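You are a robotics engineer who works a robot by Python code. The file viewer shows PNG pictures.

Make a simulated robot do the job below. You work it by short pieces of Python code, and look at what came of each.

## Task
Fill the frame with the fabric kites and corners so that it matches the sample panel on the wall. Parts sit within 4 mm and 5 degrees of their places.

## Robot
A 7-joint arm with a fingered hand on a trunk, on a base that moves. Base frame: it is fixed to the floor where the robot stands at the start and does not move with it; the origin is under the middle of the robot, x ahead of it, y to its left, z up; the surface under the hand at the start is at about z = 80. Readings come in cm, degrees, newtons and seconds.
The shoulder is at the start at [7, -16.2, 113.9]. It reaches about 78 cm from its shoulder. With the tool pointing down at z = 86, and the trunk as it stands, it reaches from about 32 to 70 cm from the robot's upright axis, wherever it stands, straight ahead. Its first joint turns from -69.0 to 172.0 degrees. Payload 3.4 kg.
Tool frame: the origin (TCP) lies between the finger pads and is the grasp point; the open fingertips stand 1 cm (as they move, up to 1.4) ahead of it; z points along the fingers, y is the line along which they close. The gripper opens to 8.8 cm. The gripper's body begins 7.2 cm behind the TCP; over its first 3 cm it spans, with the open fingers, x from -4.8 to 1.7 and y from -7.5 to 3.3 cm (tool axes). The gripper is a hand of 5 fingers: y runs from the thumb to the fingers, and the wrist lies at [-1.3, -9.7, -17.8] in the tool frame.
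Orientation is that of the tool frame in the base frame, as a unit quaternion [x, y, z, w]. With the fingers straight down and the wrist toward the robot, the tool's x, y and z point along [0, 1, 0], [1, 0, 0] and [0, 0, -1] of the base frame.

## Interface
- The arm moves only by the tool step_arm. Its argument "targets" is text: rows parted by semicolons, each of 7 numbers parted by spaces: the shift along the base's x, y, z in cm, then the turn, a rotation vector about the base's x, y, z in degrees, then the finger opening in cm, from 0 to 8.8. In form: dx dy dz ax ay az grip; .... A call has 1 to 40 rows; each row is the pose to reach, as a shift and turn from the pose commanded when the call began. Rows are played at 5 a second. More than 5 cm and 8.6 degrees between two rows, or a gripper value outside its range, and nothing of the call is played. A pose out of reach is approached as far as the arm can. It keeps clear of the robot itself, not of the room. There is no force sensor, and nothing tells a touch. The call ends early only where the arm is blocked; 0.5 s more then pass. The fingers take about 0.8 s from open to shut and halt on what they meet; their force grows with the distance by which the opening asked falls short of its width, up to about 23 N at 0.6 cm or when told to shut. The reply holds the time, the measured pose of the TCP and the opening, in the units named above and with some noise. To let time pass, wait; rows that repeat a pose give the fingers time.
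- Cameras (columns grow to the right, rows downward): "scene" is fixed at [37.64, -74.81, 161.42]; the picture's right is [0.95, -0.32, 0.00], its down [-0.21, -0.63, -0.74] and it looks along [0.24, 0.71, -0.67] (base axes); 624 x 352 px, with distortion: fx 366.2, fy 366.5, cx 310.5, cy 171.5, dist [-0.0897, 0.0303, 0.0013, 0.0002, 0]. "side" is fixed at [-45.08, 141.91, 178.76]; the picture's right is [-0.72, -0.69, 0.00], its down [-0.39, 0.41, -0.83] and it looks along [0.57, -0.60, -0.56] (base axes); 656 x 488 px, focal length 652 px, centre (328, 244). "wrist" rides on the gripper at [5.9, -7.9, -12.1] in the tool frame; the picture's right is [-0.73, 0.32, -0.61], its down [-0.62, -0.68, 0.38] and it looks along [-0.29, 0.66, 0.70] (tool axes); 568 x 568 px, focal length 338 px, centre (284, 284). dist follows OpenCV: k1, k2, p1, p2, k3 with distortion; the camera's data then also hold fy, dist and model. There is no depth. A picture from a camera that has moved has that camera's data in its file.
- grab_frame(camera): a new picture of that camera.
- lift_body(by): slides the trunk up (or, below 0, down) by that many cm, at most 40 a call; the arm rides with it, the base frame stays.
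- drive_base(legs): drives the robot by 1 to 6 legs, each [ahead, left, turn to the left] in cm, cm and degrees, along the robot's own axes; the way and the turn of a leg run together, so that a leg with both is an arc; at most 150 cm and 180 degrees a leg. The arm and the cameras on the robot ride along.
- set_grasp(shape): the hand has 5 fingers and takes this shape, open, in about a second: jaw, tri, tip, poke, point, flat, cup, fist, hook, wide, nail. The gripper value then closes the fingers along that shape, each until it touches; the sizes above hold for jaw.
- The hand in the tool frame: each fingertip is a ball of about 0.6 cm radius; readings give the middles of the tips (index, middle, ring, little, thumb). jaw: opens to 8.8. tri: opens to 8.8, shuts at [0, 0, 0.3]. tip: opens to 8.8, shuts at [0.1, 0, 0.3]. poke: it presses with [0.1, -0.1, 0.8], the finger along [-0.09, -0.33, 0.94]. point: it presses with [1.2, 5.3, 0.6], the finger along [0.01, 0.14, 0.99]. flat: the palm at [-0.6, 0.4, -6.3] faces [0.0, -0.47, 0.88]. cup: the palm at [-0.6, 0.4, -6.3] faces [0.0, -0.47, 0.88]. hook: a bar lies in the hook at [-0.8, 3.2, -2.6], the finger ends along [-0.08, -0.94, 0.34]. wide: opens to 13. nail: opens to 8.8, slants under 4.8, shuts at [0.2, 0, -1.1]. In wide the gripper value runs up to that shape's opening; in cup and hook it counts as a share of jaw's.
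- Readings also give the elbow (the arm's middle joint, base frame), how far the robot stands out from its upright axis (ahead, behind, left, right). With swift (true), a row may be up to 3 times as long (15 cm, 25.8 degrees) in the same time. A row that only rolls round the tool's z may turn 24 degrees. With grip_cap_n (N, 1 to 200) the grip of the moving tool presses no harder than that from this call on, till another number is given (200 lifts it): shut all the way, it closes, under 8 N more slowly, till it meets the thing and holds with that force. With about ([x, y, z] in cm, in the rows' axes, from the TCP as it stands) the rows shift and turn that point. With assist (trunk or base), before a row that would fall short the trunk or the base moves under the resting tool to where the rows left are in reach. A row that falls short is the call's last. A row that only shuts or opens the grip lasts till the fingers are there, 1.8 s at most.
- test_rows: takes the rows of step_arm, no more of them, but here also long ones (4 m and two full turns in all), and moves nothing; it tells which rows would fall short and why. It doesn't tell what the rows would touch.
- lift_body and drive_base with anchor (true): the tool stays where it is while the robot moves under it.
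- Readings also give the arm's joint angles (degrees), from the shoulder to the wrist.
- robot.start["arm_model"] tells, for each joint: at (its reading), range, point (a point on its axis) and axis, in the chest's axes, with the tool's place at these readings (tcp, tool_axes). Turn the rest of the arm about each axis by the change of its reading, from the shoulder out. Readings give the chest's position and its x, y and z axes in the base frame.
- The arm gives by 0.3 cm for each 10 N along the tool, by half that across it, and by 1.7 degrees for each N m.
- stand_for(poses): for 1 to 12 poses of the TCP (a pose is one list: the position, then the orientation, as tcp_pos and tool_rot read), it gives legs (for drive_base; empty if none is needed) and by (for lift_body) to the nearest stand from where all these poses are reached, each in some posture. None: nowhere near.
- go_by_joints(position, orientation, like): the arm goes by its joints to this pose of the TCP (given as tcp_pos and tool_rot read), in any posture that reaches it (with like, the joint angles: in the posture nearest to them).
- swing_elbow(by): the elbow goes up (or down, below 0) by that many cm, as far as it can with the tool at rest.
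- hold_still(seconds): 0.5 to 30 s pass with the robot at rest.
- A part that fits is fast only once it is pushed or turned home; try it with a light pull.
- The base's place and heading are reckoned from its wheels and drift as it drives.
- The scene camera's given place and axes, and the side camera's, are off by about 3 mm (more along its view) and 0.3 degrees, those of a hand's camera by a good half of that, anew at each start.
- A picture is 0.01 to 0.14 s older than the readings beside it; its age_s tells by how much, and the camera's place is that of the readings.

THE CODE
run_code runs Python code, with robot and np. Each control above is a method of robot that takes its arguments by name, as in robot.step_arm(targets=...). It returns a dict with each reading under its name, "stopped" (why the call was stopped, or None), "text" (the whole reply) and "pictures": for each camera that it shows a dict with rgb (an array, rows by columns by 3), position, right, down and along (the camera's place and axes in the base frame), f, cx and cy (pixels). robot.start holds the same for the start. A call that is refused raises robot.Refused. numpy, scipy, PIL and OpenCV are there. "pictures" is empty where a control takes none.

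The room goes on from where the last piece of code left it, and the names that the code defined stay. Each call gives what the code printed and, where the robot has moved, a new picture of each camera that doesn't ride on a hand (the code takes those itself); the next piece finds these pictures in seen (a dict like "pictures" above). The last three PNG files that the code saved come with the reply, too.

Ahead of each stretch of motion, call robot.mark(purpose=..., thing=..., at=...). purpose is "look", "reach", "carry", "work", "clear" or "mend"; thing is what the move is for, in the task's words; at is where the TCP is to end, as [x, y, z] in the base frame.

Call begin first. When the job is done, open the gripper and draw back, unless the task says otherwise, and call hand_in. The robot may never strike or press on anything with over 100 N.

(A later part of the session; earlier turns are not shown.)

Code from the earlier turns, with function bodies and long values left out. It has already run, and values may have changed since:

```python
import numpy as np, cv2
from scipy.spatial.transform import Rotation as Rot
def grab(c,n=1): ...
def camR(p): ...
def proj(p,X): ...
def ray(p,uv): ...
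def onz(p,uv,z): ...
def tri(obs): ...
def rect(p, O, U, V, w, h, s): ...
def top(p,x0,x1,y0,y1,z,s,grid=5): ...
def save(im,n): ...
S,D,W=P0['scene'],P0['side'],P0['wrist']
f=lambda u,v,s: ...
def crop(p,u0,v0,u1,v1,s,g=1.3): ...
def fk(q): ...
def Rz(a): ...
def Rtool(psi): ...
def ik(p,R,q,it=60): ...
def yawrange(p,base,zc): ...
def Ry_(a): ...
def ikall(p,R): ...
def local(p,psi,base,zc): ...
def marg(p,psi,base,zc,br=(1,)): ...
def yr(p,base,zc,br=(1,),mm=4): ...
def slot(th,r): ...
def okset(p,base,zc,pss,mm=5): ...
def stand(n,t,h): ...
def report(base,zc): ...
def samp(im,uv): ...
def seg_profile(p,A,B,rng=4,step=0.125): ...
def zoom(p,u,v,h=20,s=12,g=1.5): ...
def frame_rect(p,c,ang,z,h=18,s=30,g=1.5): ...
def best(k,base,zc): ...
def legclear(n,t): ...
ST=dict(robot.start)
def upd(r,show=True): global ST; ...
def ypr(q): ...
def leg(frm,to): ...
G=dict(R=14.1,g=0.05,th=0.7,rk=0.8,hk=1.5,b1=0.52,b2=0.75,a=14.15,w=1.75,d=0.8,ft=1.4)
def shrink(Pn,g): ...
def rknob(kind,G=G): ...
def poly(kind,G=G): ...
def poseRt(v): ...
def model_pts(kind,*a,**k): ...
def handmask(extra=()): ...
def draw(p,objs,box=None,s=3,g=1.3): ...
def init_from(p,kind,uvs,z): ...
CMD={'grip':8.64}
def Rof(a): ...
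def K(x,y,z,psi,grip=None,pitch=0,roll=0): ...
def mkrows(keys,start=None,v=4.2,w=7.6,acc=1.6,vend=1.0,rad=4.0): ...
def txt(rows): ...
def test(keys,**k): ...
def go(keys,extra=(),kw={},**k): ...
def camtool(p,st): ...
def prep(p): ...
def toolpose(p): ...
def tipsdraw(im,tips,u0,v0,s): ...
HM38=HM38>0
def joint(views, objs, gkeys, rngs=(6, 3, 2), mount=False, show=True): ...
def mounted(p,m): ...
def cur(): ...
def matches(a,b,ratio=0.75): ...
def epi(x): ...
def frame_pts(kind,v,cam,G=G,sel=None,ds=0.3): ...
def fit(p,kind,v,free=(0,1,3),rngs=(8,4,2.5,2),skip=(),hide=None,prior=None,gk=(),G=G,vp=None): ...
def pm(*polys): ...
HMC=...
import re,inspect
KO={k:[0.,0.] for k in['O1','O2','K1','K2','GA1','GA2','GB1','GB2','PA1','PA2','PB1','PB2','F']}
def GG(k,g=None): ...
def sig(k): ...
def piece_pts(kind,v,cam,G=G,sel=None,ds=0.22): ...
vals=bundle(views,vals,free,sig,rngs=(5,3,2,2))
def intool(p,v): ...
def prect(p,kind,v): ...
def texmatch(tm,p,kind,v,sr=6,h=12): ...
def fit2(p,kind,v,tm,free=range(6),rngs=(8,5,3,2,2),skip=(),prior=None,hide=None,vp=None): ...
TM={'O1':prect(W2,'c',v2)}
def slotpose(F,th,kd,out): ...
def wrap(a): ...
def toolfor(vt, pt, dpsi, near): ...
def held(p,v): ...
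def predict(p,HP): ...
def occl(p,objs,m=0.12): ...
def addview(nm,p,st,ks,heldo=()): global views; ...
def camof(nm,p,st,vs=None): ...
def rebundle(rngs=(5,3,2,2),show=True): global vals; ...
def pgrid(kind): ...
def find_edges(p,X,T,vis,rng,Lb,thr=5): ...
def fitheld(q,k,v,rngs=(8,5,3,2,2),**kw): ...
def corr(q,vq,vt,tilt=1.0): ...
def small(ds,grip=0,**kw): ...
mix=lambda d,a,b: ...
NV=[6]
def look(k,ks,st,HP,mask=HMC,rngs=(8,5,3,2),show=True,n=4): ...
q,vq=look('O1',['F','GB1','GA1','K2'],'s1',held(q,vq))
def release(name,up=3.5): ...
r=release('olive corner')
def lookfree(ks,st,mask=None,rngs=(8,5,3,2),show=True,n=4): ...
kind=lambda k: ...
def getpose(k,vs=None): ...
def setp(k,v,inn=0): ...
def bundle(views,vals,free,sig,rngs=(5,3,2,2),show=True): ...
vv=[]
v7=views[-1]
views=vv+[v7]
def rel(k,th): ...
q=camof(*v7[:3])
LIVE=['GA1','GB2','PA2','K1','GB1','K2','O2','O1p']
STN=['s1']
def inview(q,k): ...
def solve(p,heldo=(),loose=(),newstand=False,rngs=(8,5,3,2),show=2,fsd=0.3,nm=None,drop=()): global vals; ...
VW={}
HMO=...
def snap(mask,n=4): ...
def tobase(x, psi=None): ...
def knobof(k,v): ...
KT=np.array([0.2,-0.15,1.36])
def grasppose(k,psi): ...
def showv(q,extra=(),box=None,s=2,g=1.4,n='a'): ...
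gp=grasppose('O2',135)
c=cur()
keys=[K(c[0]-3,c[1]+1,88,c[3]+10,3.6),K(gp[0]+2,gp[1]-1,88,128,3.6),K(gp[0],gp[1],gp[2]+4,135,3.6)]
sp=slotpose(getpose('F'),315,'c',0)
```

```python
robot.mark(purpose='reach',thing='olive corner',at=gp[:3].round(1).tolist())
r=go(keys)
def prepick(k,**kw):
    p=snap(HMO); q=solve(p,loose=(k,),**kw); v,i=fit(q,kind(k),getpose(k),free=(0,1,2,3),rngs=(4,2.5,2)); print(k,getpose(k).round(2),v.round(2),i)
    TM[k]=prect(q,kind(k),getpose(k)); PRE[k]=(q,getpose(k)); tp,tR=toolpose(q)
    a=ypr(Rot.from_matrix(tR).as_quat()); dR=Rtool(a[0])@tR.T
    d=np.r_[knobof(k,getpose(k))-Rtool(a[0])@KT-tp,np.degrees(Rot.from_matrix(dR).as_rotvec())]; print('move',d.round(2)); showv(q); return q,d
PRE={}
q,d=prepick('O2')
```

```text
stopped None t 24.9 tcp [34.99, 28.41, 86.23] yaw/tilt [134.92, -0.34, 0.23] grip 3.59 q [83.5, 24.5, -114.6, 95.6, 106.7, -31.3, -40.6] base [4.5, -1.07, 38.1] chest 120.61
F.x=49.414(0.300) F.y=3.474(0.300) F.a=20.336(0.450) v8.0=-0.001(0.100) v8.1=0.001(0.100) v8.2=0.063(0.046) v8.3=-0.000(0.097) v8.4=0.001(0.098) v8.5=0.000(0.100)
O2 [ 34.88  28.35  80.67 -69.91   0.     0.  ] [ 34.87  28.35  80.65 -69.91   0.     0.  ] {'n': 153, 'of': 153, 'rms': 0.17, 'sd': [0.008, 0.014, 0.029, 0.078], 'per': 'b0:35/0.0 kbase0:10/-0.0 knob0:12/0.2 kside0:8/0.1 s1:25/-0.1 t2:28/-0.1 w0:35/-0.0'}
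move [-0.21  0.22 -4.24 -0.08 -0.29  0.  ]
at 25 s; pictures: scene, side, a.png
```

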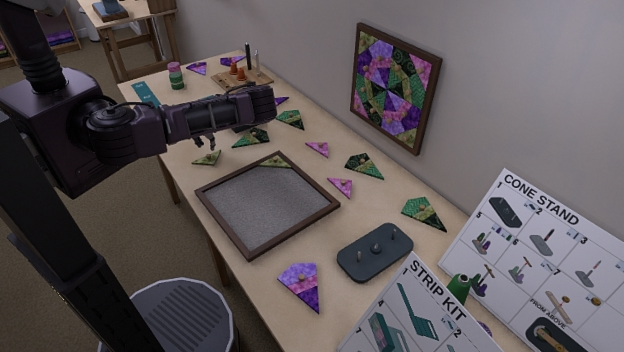

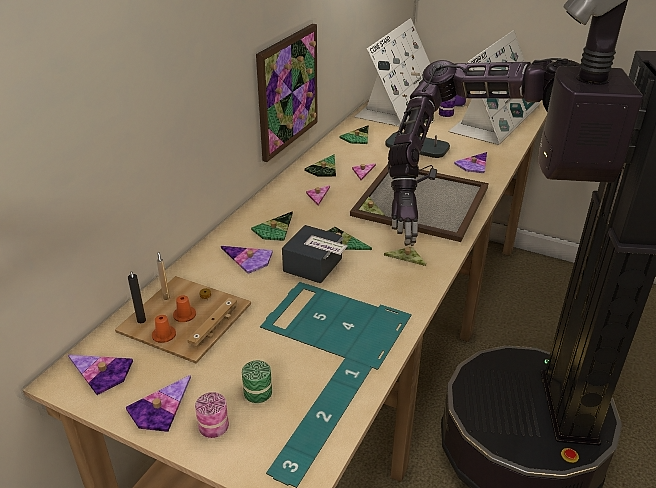

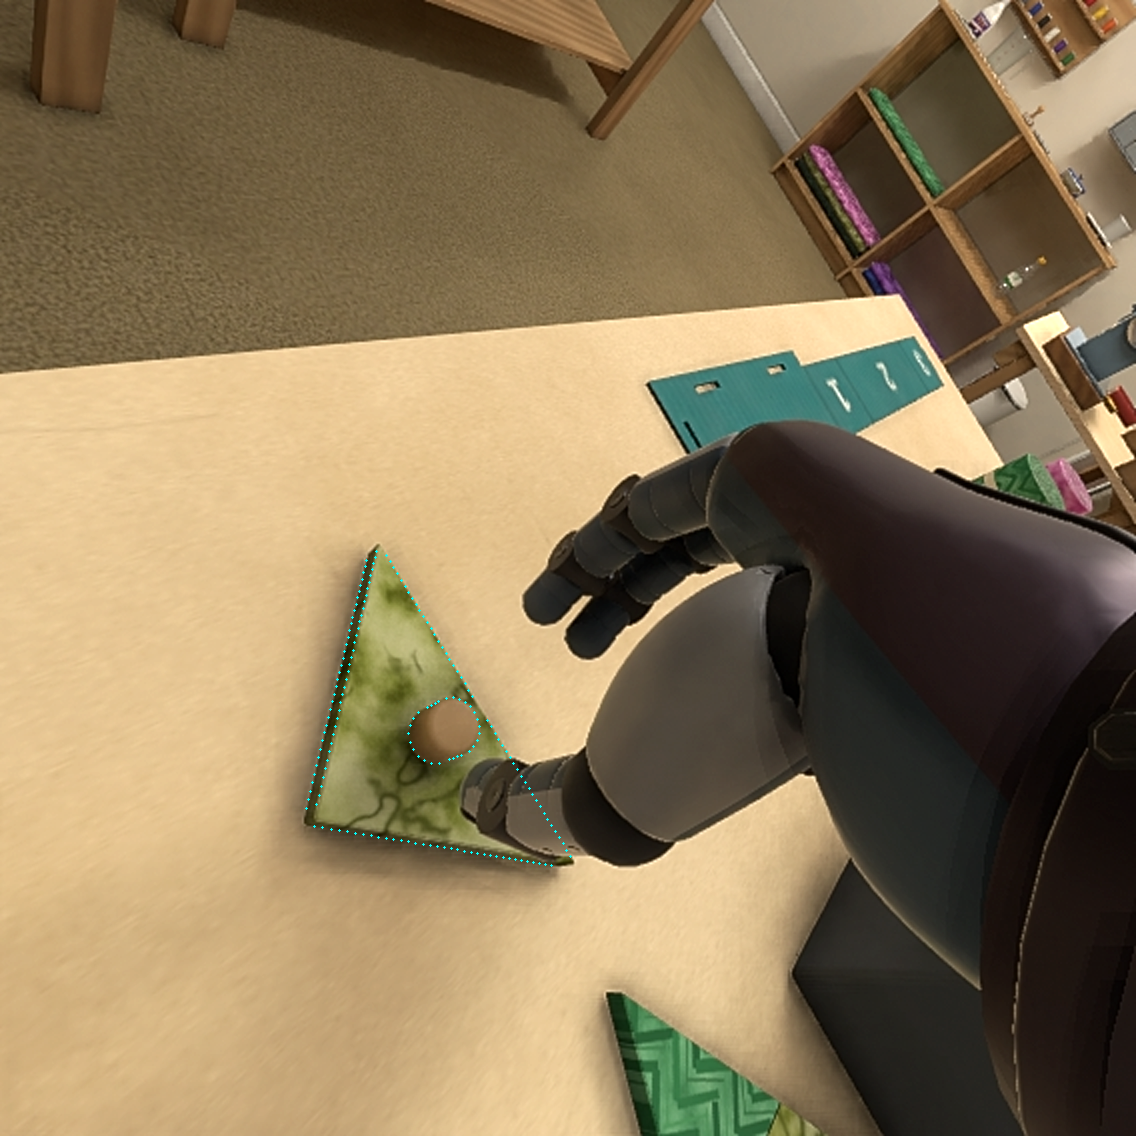

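```python
def descend_close(d,cap=8):
    g=CMD['grip']; rows=[np.r_[mix(d,.6,.25),g],np.r_[mix(d,1,.58),3.3],np.r_[mix(d,1,.85),3.0],np.r_[d,2.8],np.r_[d,2.8],np.r_[d,0]]
    r=small(rows,grip_cap_n=cap); print(r['fingertips']); return r
def aftergrip(k):
    p=snap(HMC); q0,v0=PRE[k]; tp,tR=toolpose(p); psi=ypr(Rot.from_matrix(tR).as_quat())[0]
    v=np.r_[tobase(v0[:4]),0,0]; v[:3]+=tp+tR@KT-knobof(k,v)
    v,i=fitheld(p,k,v,rngs=(12,8,5,3,2)); print(v.round(2),i,'knob in tool',(tR.T@(knobof(k,v)-tp)).round(2),held(p,v))
    save(draw(p,[(kind(k),v)],(60,170,420,520),3,1.5),'a'); return p,v
r=descend_close(d); p,v=aftergrip('O2')
```

```text
stopped None t 27.5 tcp [34.77, 28.74, 81.98] yaw/tilt [134.92, 0.03, -0.36] grip 0.99 q [77.5, 22.4, -114.7, 90.2, 104.5, -29.2, -43.5] base [4.49, -1.07, 38.1] chest 120.58
[[0.72, 1.02, 0.27], [-0.84, 0.7, 0.34], [-2.11, -0.58, -4.71], [-2.99, -0.67, -5.13], [0.02, -1.37, 0.29]]
[ 34.56  28.48  80.71 -70.     0.15   0.34] {'n': 153, 'of': 157, 'tex': (30, 0.17), 'sd': [0.005, 0.012, 0.02, 0.104, 0.251, 0.255], 'per': 'b0:35/0.1 b1:22/0.4 kbase0:6/-0.0 knob0:12/0.2 kside0:7/-0.5 t2:15/0.1 w0:35/-0.0 w1:21/-0.2'} knob in tool [ 0.26 -0.03  1.25] (array([0.21418123, 0.07428283, 1.25167872]), np.float64(155.15247088646328))
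at 28 s; pictures: scene, side, a.png
```

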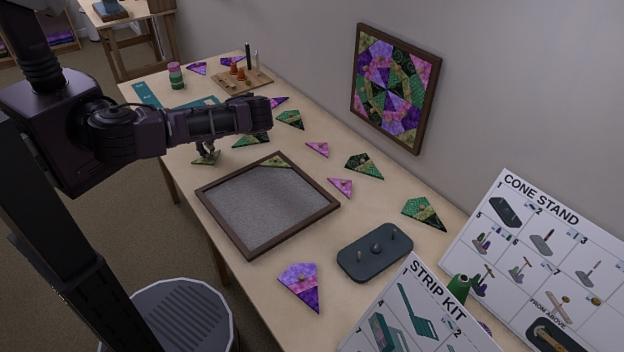

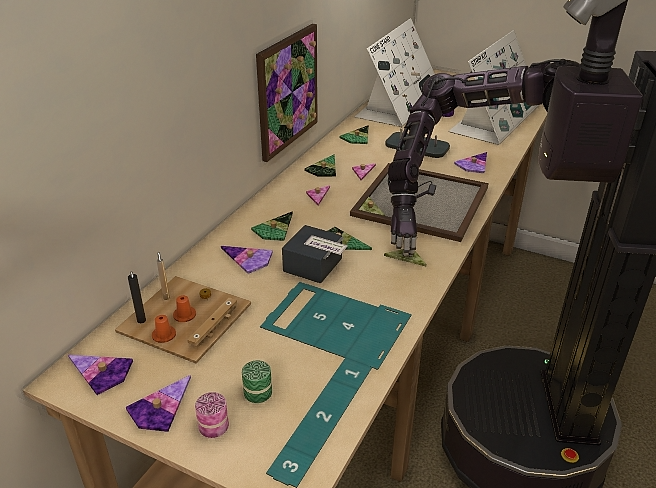

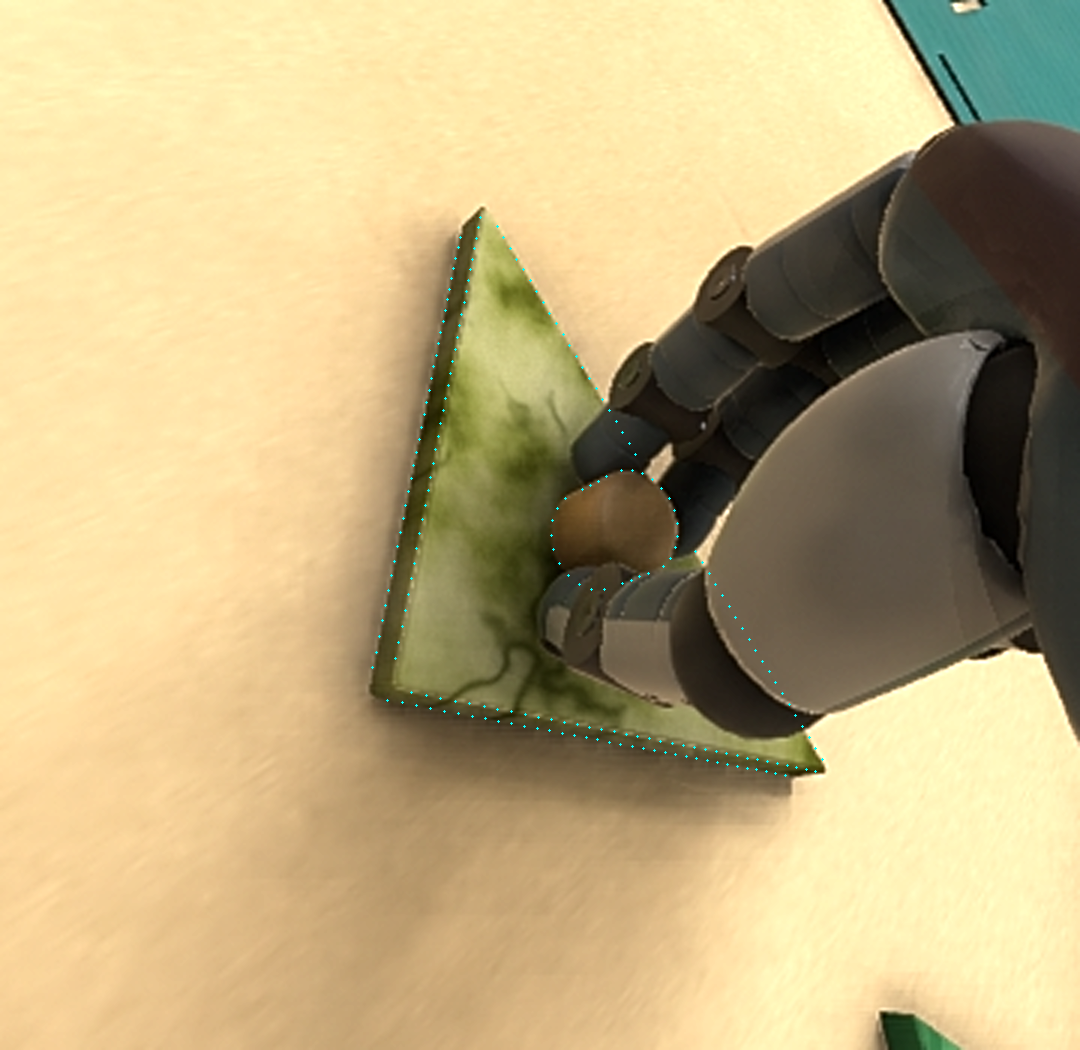

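```python
NAME={'O':'olive corner','K':'pink corner','G':'green kite','P':'purple kite'}
def carry_keys(k,th,HP,near,out=-0.3,h=1.7,zc=87.3,via=(),side=0):
    tg=slotpose(getpose('F'),th,kind(k),out); tg[:3]+=Rz(tg[3])@[0,side,0]; tt=toolfor(np.r_[tobase(tg[:4]),0,0],*HP,near); c=cur()
    return [K(c[0],c[1],zc+.3,c[3])]+list(via)+[K(tt[0],tt[1],zc,tt[3]),K(tt[0],tt[1],tt[2]+h,tt[3])],tt
def measure(k,th,HP,loose=(),**kw):
    p=snap(HMC); v0=predict(p,HP); best=None
    for da in(0,4,-4,8,-8):
        try: v,i=fitheld(p,k,v0+[0,0,0,da,0,0],rngs=(10,6,3,2))
        except Exception as e: continue
        if best is None or i['n']+2*i['tex'][0]>best[1]['n']+2*best[1]['tex'][0]: best=(v,i)
        if i['n']>.85*i['of'] and i['tex'][0]>15 and i['tex'][1]<.3: break
    v=best[0]; HP=held(p,v); q=solve(p,[(kind(k),v)],loose=loose,**kw); vv=predict(q,HP); vv[4:]=v[4:]
    vq,i=fitheld(q,k,vv,rngs=(4,3,2)); s=slotpose(getpose('F'),th,kind(k),0); e=Rz(-s[3])@(vq[:3]-s[:3])
    print('held',vq.round(2),i); print('in hand',HP[0].round(2),round(HP[1],2),' OFF slot (out,side,above rim,rot):',e.round(3),round(wrap(vq[3]-s[3]),2),'tilt',vq[4:].round(2))
    print({n:rel(n,SL[n]).tolist() for n in q['ks'] if n in SL})
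    showv(q,[(kind(k),vq)],s=2); return q,vq,HP
SL={'O1p':135}
LIVE.remove('O2'); HP=held(p,v); keys,tt=carry_keys('O2',315,HP,90); print(tt)
robot.mark(purpose='carry',thing='olive corner',at=tt[:3].round(1).tolist()); r=go(keys); print(r['fingertips'])
q,vq,HP=measure('O2',315,HP)
```

```text
[ 43.01594638 -10.99989497  82.83410443  90.18398128]
stopped None t 31.7 tcp [42.93, -10.77, 84.56] yaw/tilt [90.46, -0.12, 0.34] grip 0.72 q [84.2, 105.6, -129.8, 123.7, 102.2, -23.5, -57.9] base [4.49, -1.07, 38.1] chest 120.5
[[0.66, 1.02, 0.36], [-0.77, 0.66, 0.34], [-2.22, -0.37, -5.53], [-3.12, -0.56, -5.87], [-0.02, -1.36, 0.3]]
v9 F fb2:91/-0.3 fb3:34/0.2 ff1:69/-0.1 fi2:85/0.0 fi3:69/-0.1 fo1:91/0.2 fv2:91/0.3 fw1:87/0.0
F.x=49.456(0.065) F.y=3.412(0.069) F.a=20.289(0.083) v9.0=-0.017(0.077) v9.1=-0.157(0.073) v9.2=0.134(0.032) v9.3=-0.089(0.051) v9.4=0.056(0.048) v9.5=-0.034(0.078)
held [ 42.83 -10.9   83.38 248.19  -0.18   1.64] {'n': 145, 'of': 146, 'tex': (29, 0.24), 'sd': [0.006, 0.011, 0.02, 0.11, 0.243, 0.25], 'per': 'b0:35/0.0 b1:23/0.0 kbase0:5/-0.2 knob0:11/0.2 kside0:4/-0.7 t2:16/0.0 w0:35/-0.1 w1:16/-0.3'}
in hand [0.18 0.13 1.32] 157.91  OFF slot (out,side,above rim,rot): [-0.372 -0.035  1.795] 2.9 tilt [-0.18  1.64]
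{'O1p': [0.24, 0.024, 0.448]}
at 32 s; pictures: scene, side, a.png
```

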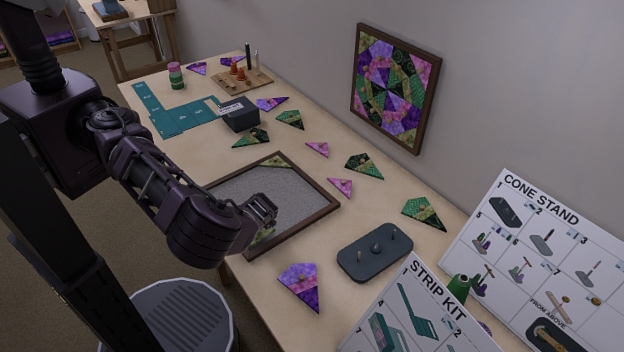

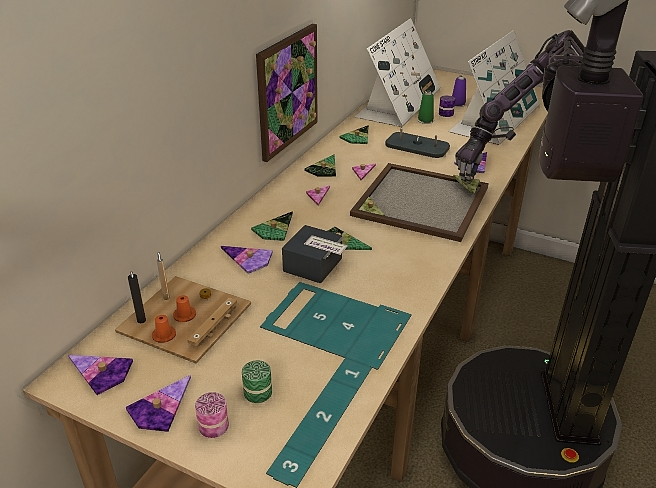

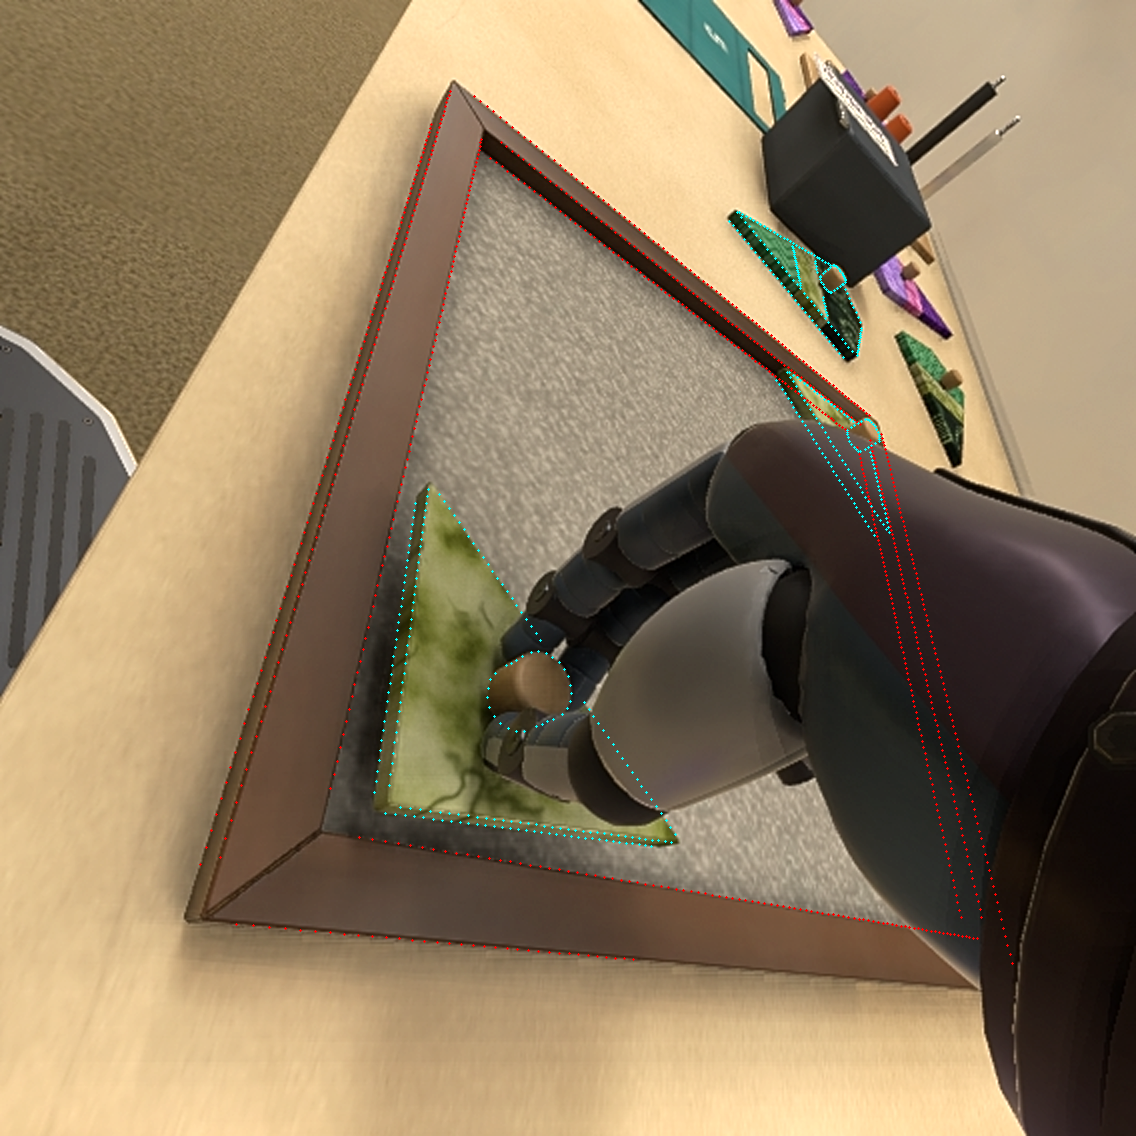

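```python
def tgt(k,th,out=0,side=0,dz=0,rot=0):
    t=slotpose(getpose('F'),th,kind(k),out); t[:3]+=Rz(t[3])@[0,side,dz]; t[3]+=rot; return t
def tomap2base(d):
    M=Rz(-vals.get(STN[0]+'.a',0)); return np.r_[M@d[:3],M@d[3:]]
def seat(q,vq,k,th,a,b,tilt=.8):
    d1=tomap2base(corr(q,vq,tgt(k,th,*a,dz=0.25),tilt)); d2=tomap2base(corr(q,vq,tgt(k,th,*b,dz=0.06),tilt)); d3=tomap2base(corr(q,vq,tgt(k,th,*b,dz=-0.08),tilt))
    print(d1.round(2),d3.round(2)); return small([mix(d1,.6,.15),mix(d1,1,.45),mix(d1,1,.78),d1,(d1+d2)/2,d2,d3])
r=seat(q,vq,'O2',315,(-.25,0),(.17,0)); q,vq,HP=measure('O2',315,HP)
```

```text
[ 0.   -0.15 -1.55  0.65  1.15 -2.9 ] [-0.18 -0.53 -1.88  0.65  1.15 -2.9 ]
stopped None t 33.5 tcp [42.78, -11.15, 82.82] yaw/tilt [87.36, -0.54, 1.39] grip 0.79 q [80.3, 102.0, -132.8, 120.3, 110.5, -15.4, -64.9] base [4.5, -1.07, 38.1] chest 120.94
v10 F fb2:91/-0.2 fb3:66/0.2 ff1:68/-0.0 fi2:57/-0.0 fi3:26/-0.7 fo0:10/0.2 fo1:90/0.2 fv2:91/0.3 fv3:12/-0.6 fw0:8/-1.2 fw1:89/0.0
F.x=49.459(0.066) F.y=3.447(0.071) F.a=20.398(0.082) v10.0=0.023(0.077) v10.1=-0.103(0.075) v10.2=0.176(0.032) v10.3=-0.088(0.052) v10.4=-0.026(0.039) v10.5=-0.062(0.078)
held [ 42.81 -11.12  81.25 246.02   3.53   0.29] {'n': 79, 'of': 126, 'tex': (29, 0.39), 'sd': [0.009, 0.019, 0.031, 0.131, 0.368, 0.326], 'per': 'b0:0/1.8 kbase0:5/0.6 knob0:5/-1.2 kside0:8/-0.3 s1:10/0.9 t2:16/0.3 w0:35/-0.1'}
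in hand [0.07 0.41 1.6 ] 158.54  OFF slot (out,side,above rim,rot): [-0.137  0.016 -0.331] 0.62 tilt [3.53 0.29]
{'O1p': [0.272, 0.043, 0.375]}
at 34 s; pictures: scene, side, a.png
```

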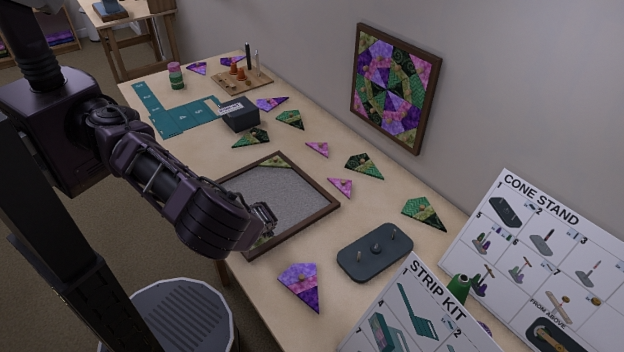

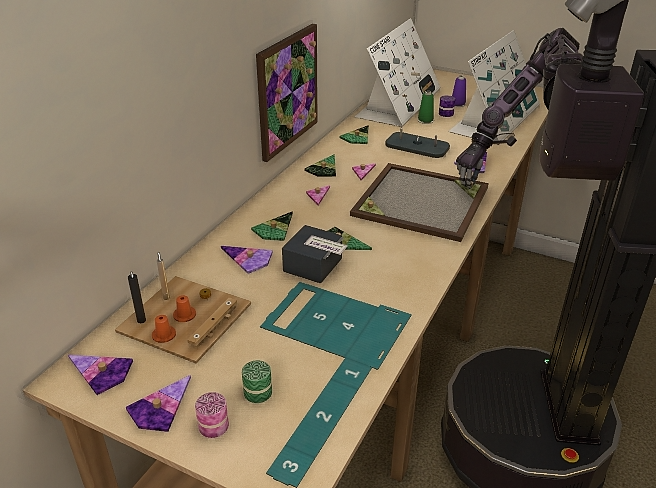

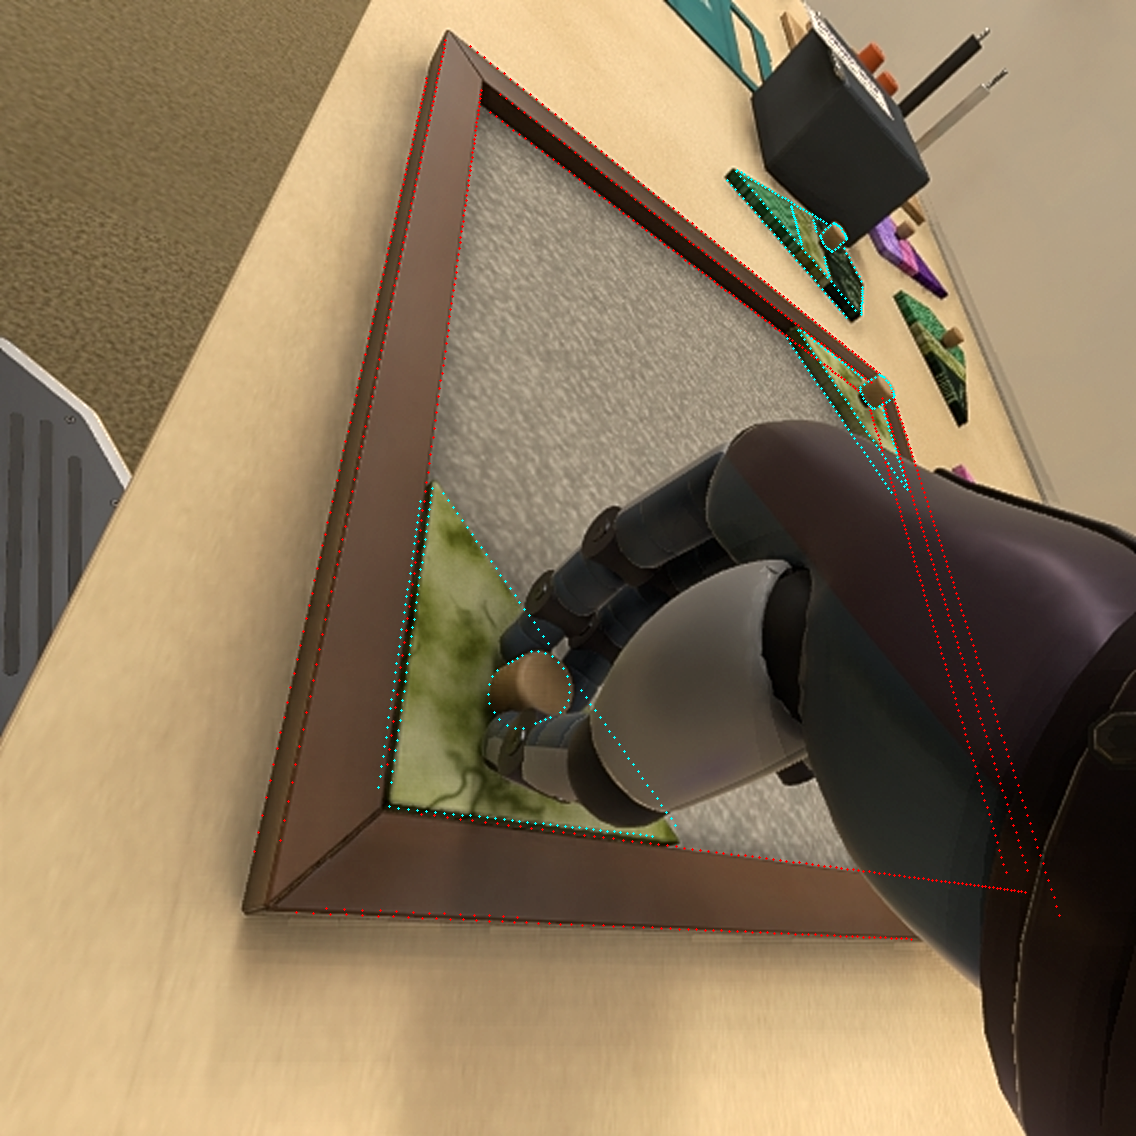

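```python
_pp=piece_pts
def piece_pts(kind,v,cam,G=G,sel=None,ds=0.22):
    if sel is None and G.get('toponly'):
        sel=[(('w' if ty=='s' else ty),i,s) for ty,i,s in _pp(kind,v,cam,G,None,ds)[2] if ty!='b']
    return _pp(kind,v,cam,G,sel,ds)
def fitheld(q,k,v,rngs=(8,5,3,2,2),seated=False,**kw):
    prep(q)
    if seated: G['toponly']=1
    try: return fit2(dict(q,inhand=True),kind(k),v,TM[k],rngs=rngs,**kw)
    finally: G.pop('toponly',None)
HMC=pm([[243,335],[248,316],[256,296],[264,284],[284,272],[292,254],[318,236],[375,203],[420,204],[470,228],[568,260],[568,568],[495,568],[485,490],[440,455],[405,395],[388,396],[345,415],[325,424],[300,422],[282,411],[250,400],[234,390],[235,368],[241,358]])
THUMB=pm([[236,366],[244,354],[264,352],[274,356],[290,352],[298,340],[312,318],[568,300],[568,568],[495,568],[485,490],[440,455],[405,395],[388,396],[345,417],[325,428],[300,426],[282,415],[250,404],[232,394]])
def measure(k,th,HP,loose=(),seated=False,p=None,**kw):
    p=p or snap(HMC); v0=predict(p,HP); best=None
    for da in(0,4,-4,8,-8):
        try: v,i=fitheld(p,k,v0+[0,0,0,da,0,0],rngs=(8,5,3,2),seated=seated)
        except Exception as e: continue
        if best is None or i['n']+2*i['tex'][0]>best[1]['n']+2*best[1]['tex'][0]: best=(v,i)
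        if i['n']>.85*i['of'] and i['tex'][0]>15 and i['tex'][1]<.35: break
    v=best[0]; HP=held(p,v); q=solve(p,[(kind(k),v)],loose=loose,**kw); vv=predict(q,HP); vv[4:]=v[4:]
    vq,i=fitheld(q,k,vv,rngs=(4,3,2),seated=seated); s=slotpose(getpose('F'),th,kind(k),0); e=Rz(-s[3])@(vq[:3]-s[:3])
    print('held',vq.round(2),i); print('in hand',HP[0].round(2),round(HP[1],2),' OFF slot (out,side,above rim,rot):',e.round(3),round(wrap(vq[3]-s[3]),2),'tilt',vq[4:].round(2))
    print({n:rel(n,SL[n]).tolist() for n in q['ks'] if n in SL})
    showv(q,[(kind(k),vq)],s=2); return q,vq,HP
q,vq,HP=measure('O2',315,(np.array([.18,.13,1.32]),158),seated=True)
save(draw(q,[('c',vq)],(160,220,380,450),5,2),'b')
```

```text
v11 F fb2:91/-0.2 fb3:66/0.2 ff1:68/-0.0 fi2:57/-0.0 fi3:24/-0.7 fo0:10/0.1 fo1:90/0.2 fv2:91/0.3 fv3:13/-0.6 fw0:7/-1.2 fw1:89/0.0
F.x=49.452(0.066) F.y=3.470(0.071) F.a=20.412(0.082) v11.0=0.020(0.077) v11.1=-0.085(0.075) v11.2=0.170(0.032) v11.3=-0.077(0.052) v11.4=-0.031(0.039) v11.5=-0.050(0.078)
held [ 42.7  -11.33  81.55 245.22   0.33  -0.08] {'n': 90, 'of': 90, 'tex': (30, 0.24), 'sd': [0.006, 0.011, 0.02, 0.105, 0.248, 0.261], 'per': 'kbase0:5/-0.2 knob0:10/-0.0 kside0:4/-0.7 t2:15/0.0 w0:35/0.0 w1:21/-0.0'}
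in hand [0.17 0.18 1.3 ] 157.74  OFF slot (out,side,above rim,rot): [ 0.115  0.02  -0.037] -0.19 tilt [ 0.33 -0.08]
{'O1p': [0.3, 0.058, 0.319]}
at 34 s; pictures: a.png, b.png
```

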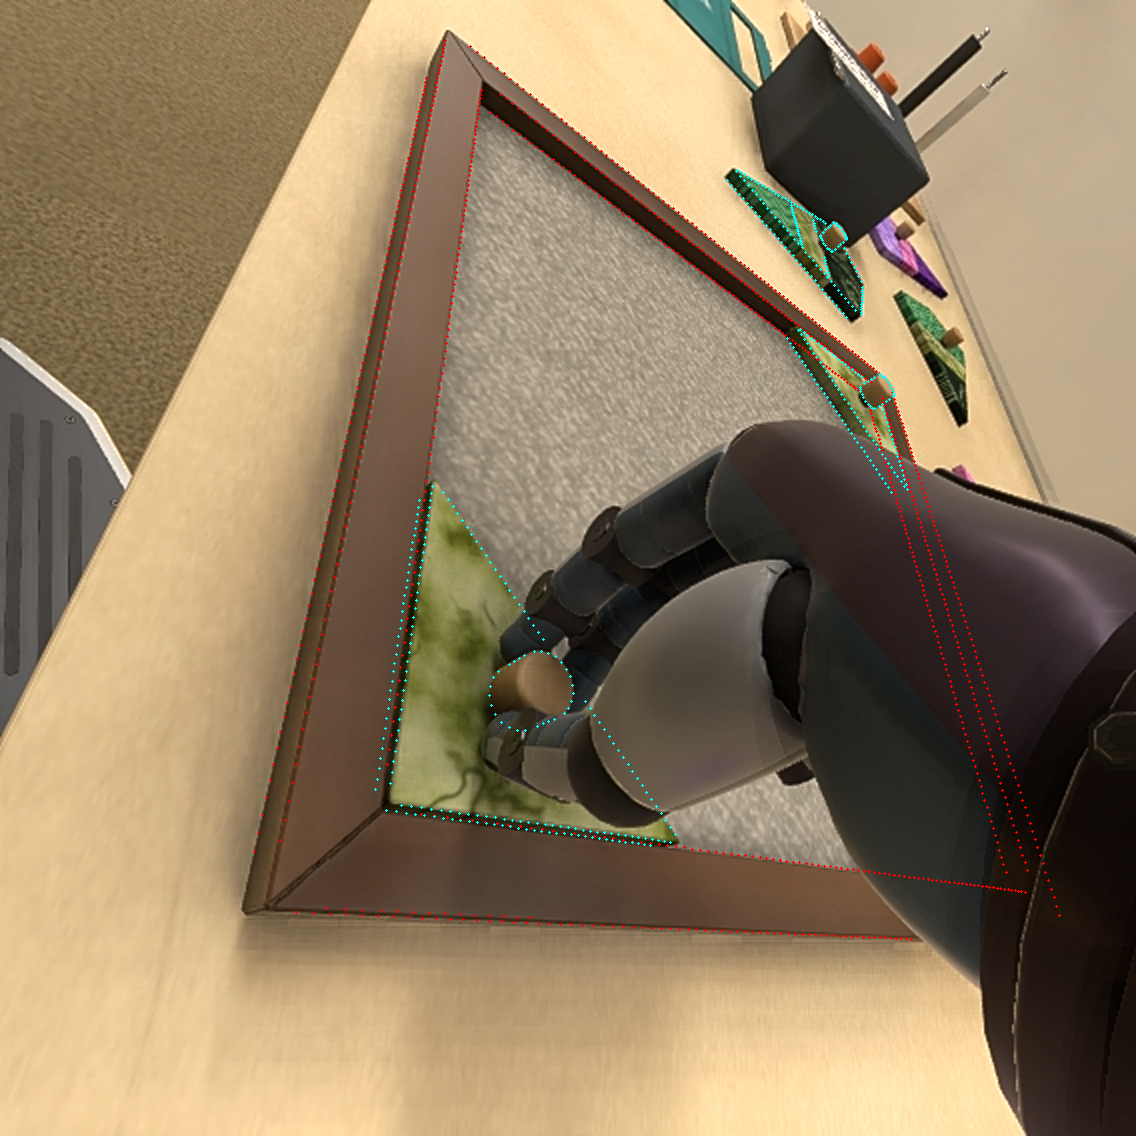

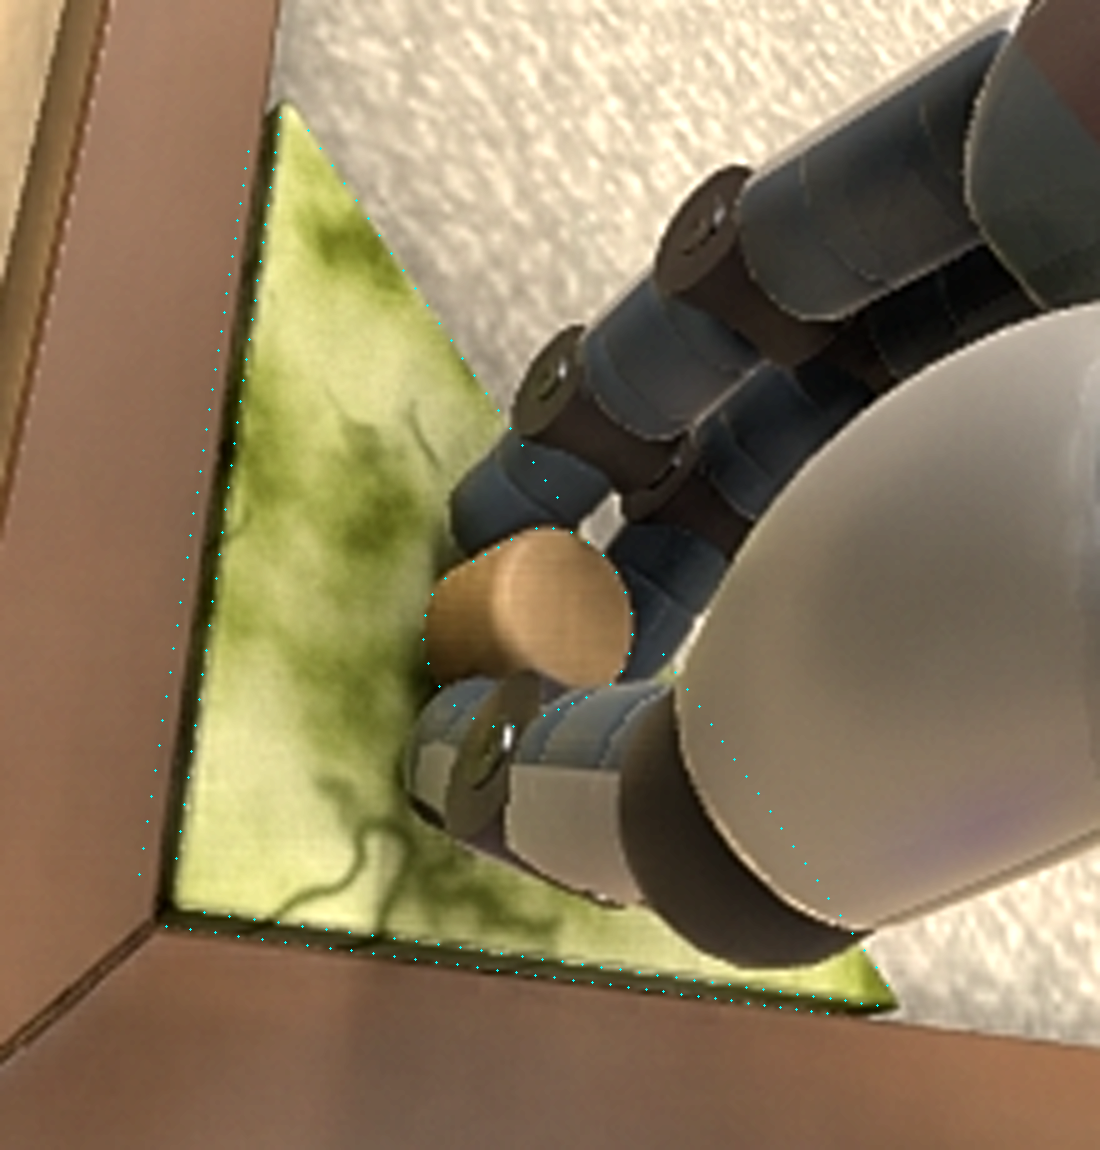

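```python
def setrel(k,th,o,s,r):
    a=th-90; d=Rz(a)@[rknob(kind(k))+o,s,0]; vals.update({k+'.x':d[0],k+'.y':d[1],k+'.a':wrap(a+r),k+'.in':1})
setrel('O1p',135,.217,.009,.5)
def finish(k,th,vq,box=(60,170,420,520),**kw):
    r=release(NAME[k[0]]); n=k+'p'; setp(n,vq,1); SL[n]=th; LIVE.append(n); TM[n]=TM[k]; b=rel(n,th)
    q=solve(snap(HMO),loose=(n,),fsd=.5,**kw); print('before',b,{m:rel(m,SL[m]).tolist() for m in q['ks'] if m in SL}); 
    print('free fit',fit2(q,kind(n),getpose(n),TM[n],rngs=(2,2),skip=('b','s'))[0].round(2),getpose(n).round(2))
    save(crop(q,*box,3,1.6),'a'); return q
q=finish('O2',315,vq)
```

```text
stopped None t 35.6 tcp [42.8, -11.28, 86.01] yaw/tilt [87.47, -0.54, 1.39] grip 3.46 q [75.3, 106.6, -122.2, 124.9, 105.6, -21.1, -58.2] base [4.49, -1.07, 38.1] chest 121.03
v12 F fb2:91/-0.2 fb3:37/0.2 ff1:68/-0.1 fi2:62/0.0 fi3:39/-0.1 fo1:91/0.1 fv2:91/0.3 fw1:88/0.0
F.x=49.450(0.066) F.y=3.459(0.069) F.a=20.347(0.084) v12.0=-0.011(0.078) v12.1=-0.030(0.074) v12.2=-0.010(0.033) v12.3=-0.050(0.053) v12.4=0.008(0.050) v12.5=-0.004(0.079)
before [ 0.115  0.02  -0.192] {'O1p': [0.24, 0.022, 0.408], 'O2p': [0.08, 0.012, -0.251]}
free fit [  42.7   -11.3    81.47 -114.76    0.4    -0.19] [  42.69  -11.29   81.48 -114.9     0.      0.  ]
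at 36 s; pictures: scene, side, a.png
```

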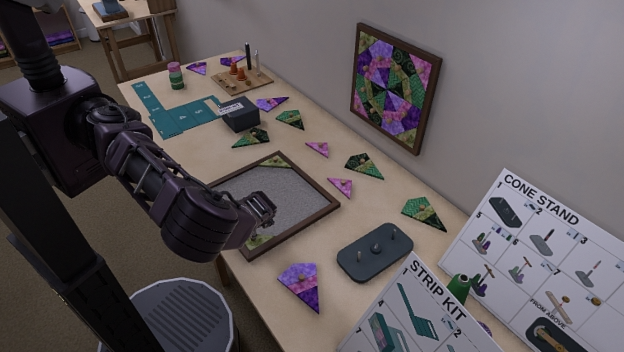

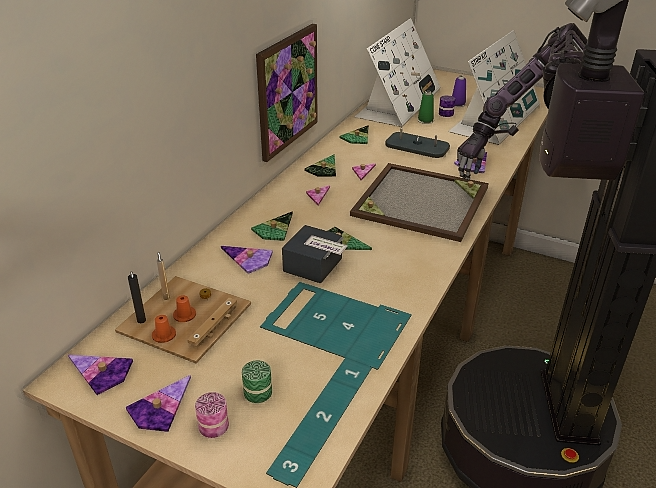

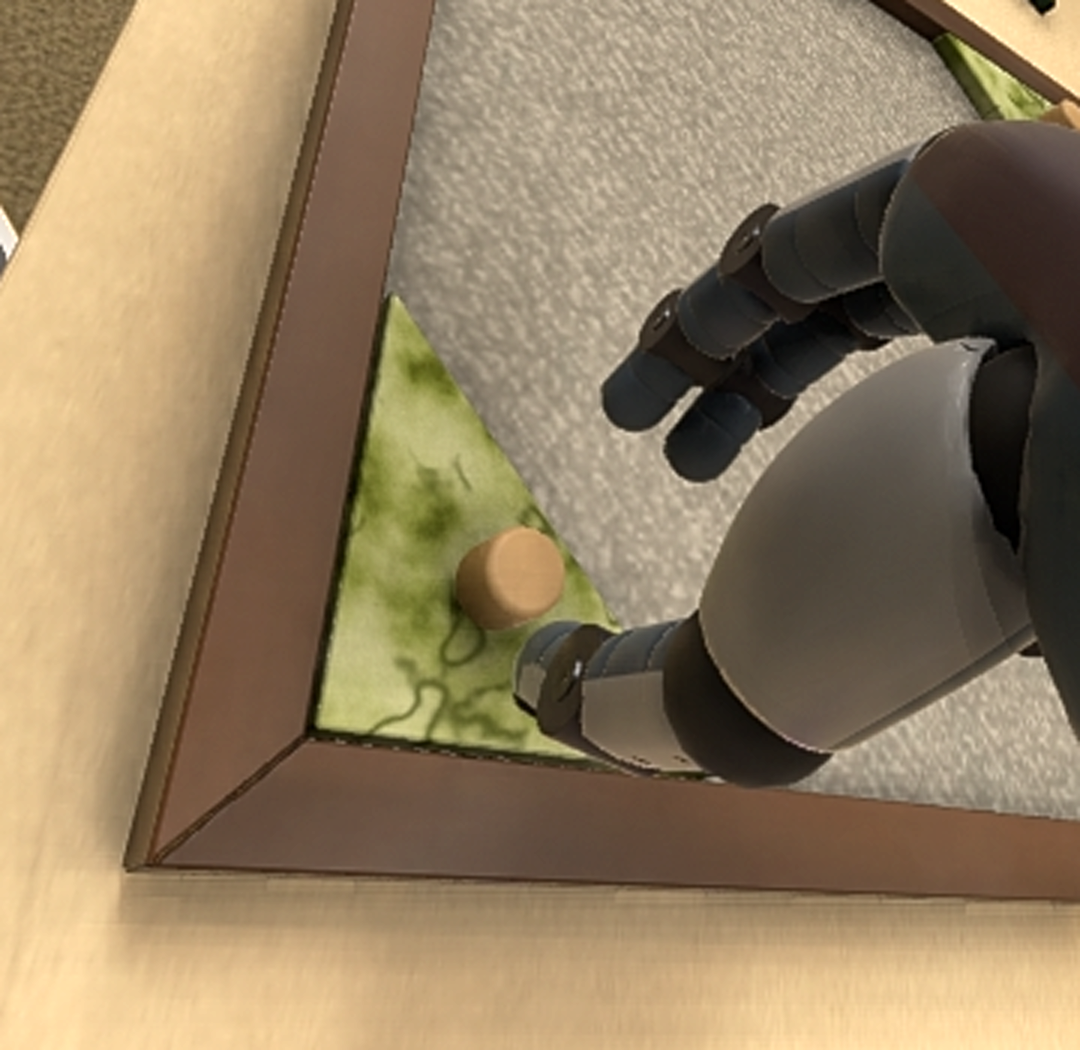

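```python
print('card top-left',tri([(S,f(1238,755,3)),(D,f(935,119,2))]),'cone card',tri([(S,f(1513,503,3)),(D,f(733,97,2))]))
def plan(k,th,psi,pre=(),zc=87.5,do_test=True,via=()):
    gp=grasppose(k,psi); c=cur(); v=getpose(k); s=slotpose(getpose('F'),th,kind(k),0); dr=wrap(s[3]-v[3]); kn=tobase(knobof(k,s))
    keys=list(pre) or [K(c[0]+.15*(gp[0]-c[0]),c[1]+.15*(gp[1]-c[1]),max(zc,c[2]),c[3]+.15*(psi-c[3]),3.6),K(gp[0]+.08*(c[0]-gp[0]),gp[1]+.08*(c[1]-gp[1]),zc+.3,psi+.08*(c[3]-psi),3.6)]
    keys=keys+[K(gp[0],gp[1],gp[2]+4,psi,3.6)]; b=ST['robot x, y, heading']; zz=ST['chest position'][2]
    print(k,'psi',psi,'->',round(psi+dr),'margins',round(marg(gp[:3],psi,b,zz,(0,))),round(marg([*kn[:2],83],psi+dr,b,zz,(0,))))
    if do_test: test(keys+[K(*gp),K(*gp[:2],zc,psi)]+list(via)+[K(kn[0],kn[1],zc,psi+dr),K(kn[0],kn[1],82.8,psi+dr)],v=9,w=18,acc=4)
    return keys,gp
for ps in(45,60,75): keys,gp=plan('PA2',112.5,ps)
```

```text
card top-left (array([ 68.09019595, -43.508764  , 107.69530705]), [array([ 3.4, -3.9]), array([2.1, 1.9])]) cone card (array([100.60209765, -29.73828211, 107.27746071]), [array([ 2.2, -3. ]), array([1.3, 2.1])])
PA2 psi 45 -> -10 margins 21 10
11 rows: every row is in reach
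fingertips at the last pose, as now bent (base frame): [[59.1, 10.6, 82.6], [58.8, 9.1, 82.6], [55.7, 8.2, 87.5], [55.5, 7.3, 88.0], [54.3, 10.6, 82.6]]
PA2 psi 60 -> 5 margins 18 15
10 rows: every row is in reach
fingertips at the last pose, as now bent (base frame): [[58.9, 11.2, 82.6], [59.0, 9.7, 82.6], [56.3, 8.0, 87.5], [56.3, 7.1, 88.0], [54.3, 10.0, 82.6]]
PA2 psi 75 -> 20 margins 16 23
10 rows: every row is in reach
fingertips at the last pose, as now bent (base frame): [[58.6, 11.7, 82.6], [59.1, 10.3, 82.6], [56.9, 8.0, 87.5], [57.1, 7.1, 88.0], [54.4, 9.3, 82.6]]
at 36 s; pictures: scene, side
```

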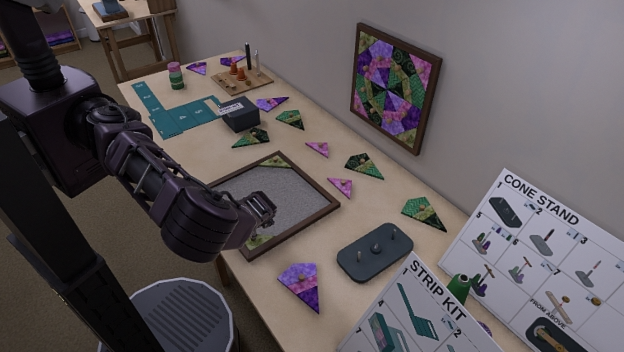

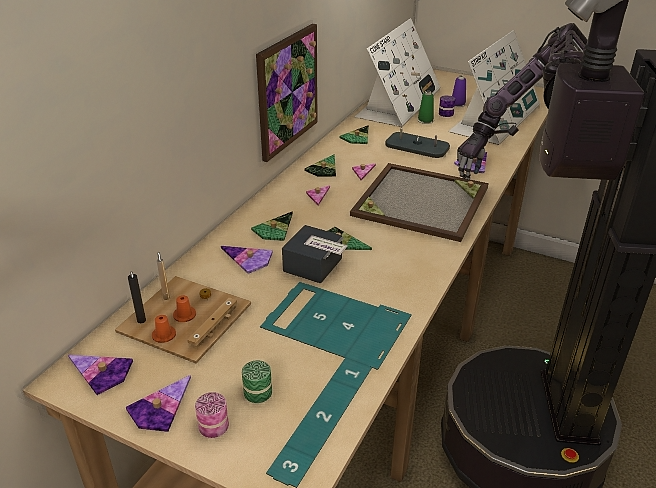

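```python
keys,gp=plan('PA2',112.5,65,do_test=False)
robot.mark(purpose='reach',thing='purple kite',at=gp[:3].round(1).tolist()); r=go(keys); print(r['elbow']); q,d=prepick('PA2')
```

```text
PA2 psi 65 -> 10 margins 17 16
stopped None t 37.7 tcp [51.87, -26.88, 86.13] yaw/tilt [65.29, -0.17, 0.27] grip 3.62 q [92.3, 118.3, -126.7, 95.1, 131.3, -38.7, -81.0] base [4.49, -1.07, 38.1] chest 121.04
[27.46, -39.45, 118.87]
v13 F fb2:32/-0.1 fb3:84/0.2 ff0:70/-0.1 fi2:11/2.8 fi3:88/-0.5 fo0:91/0.1 fv2:21/1.3 fv3:86/-0.5 fw0:85/0.2
F.x=49.396(0.055) F.y=3.365(0.063) F.a=20.309(0.091) v13.0=-0.104(0.068) v13.1=-0.160(0.064) v13.2=-0.045(0.021) v13.3=0.044(0.028) v13.4=-0.073(0.046) v13.5=-0.032(0.075)
PA2 [ 51.59 -27.4   80.67  97.24   0.     0.  ] [ 51.57 -27.41  80.71  97.22   0.     0.  ] {'n': 237, 'of': 252, 'rms': 0.28, 'sd': [0.005, 0.004, 0.011, 0.033], 'per': 'b3:59/0.2 kbase0:10/-0.0 knob0:12/0.5 kside0:8/-0.3 l1:6/1.1 l2:7/-0.2 t0:38/0.1 t1:15/-0.2 t2:24/-0.0 w3:58/-0.2'}
move [ 0.02  0.35 -4.06 -0.2   0.02  0.  ]
at 38 s; pictures: scene, side, a.png
```

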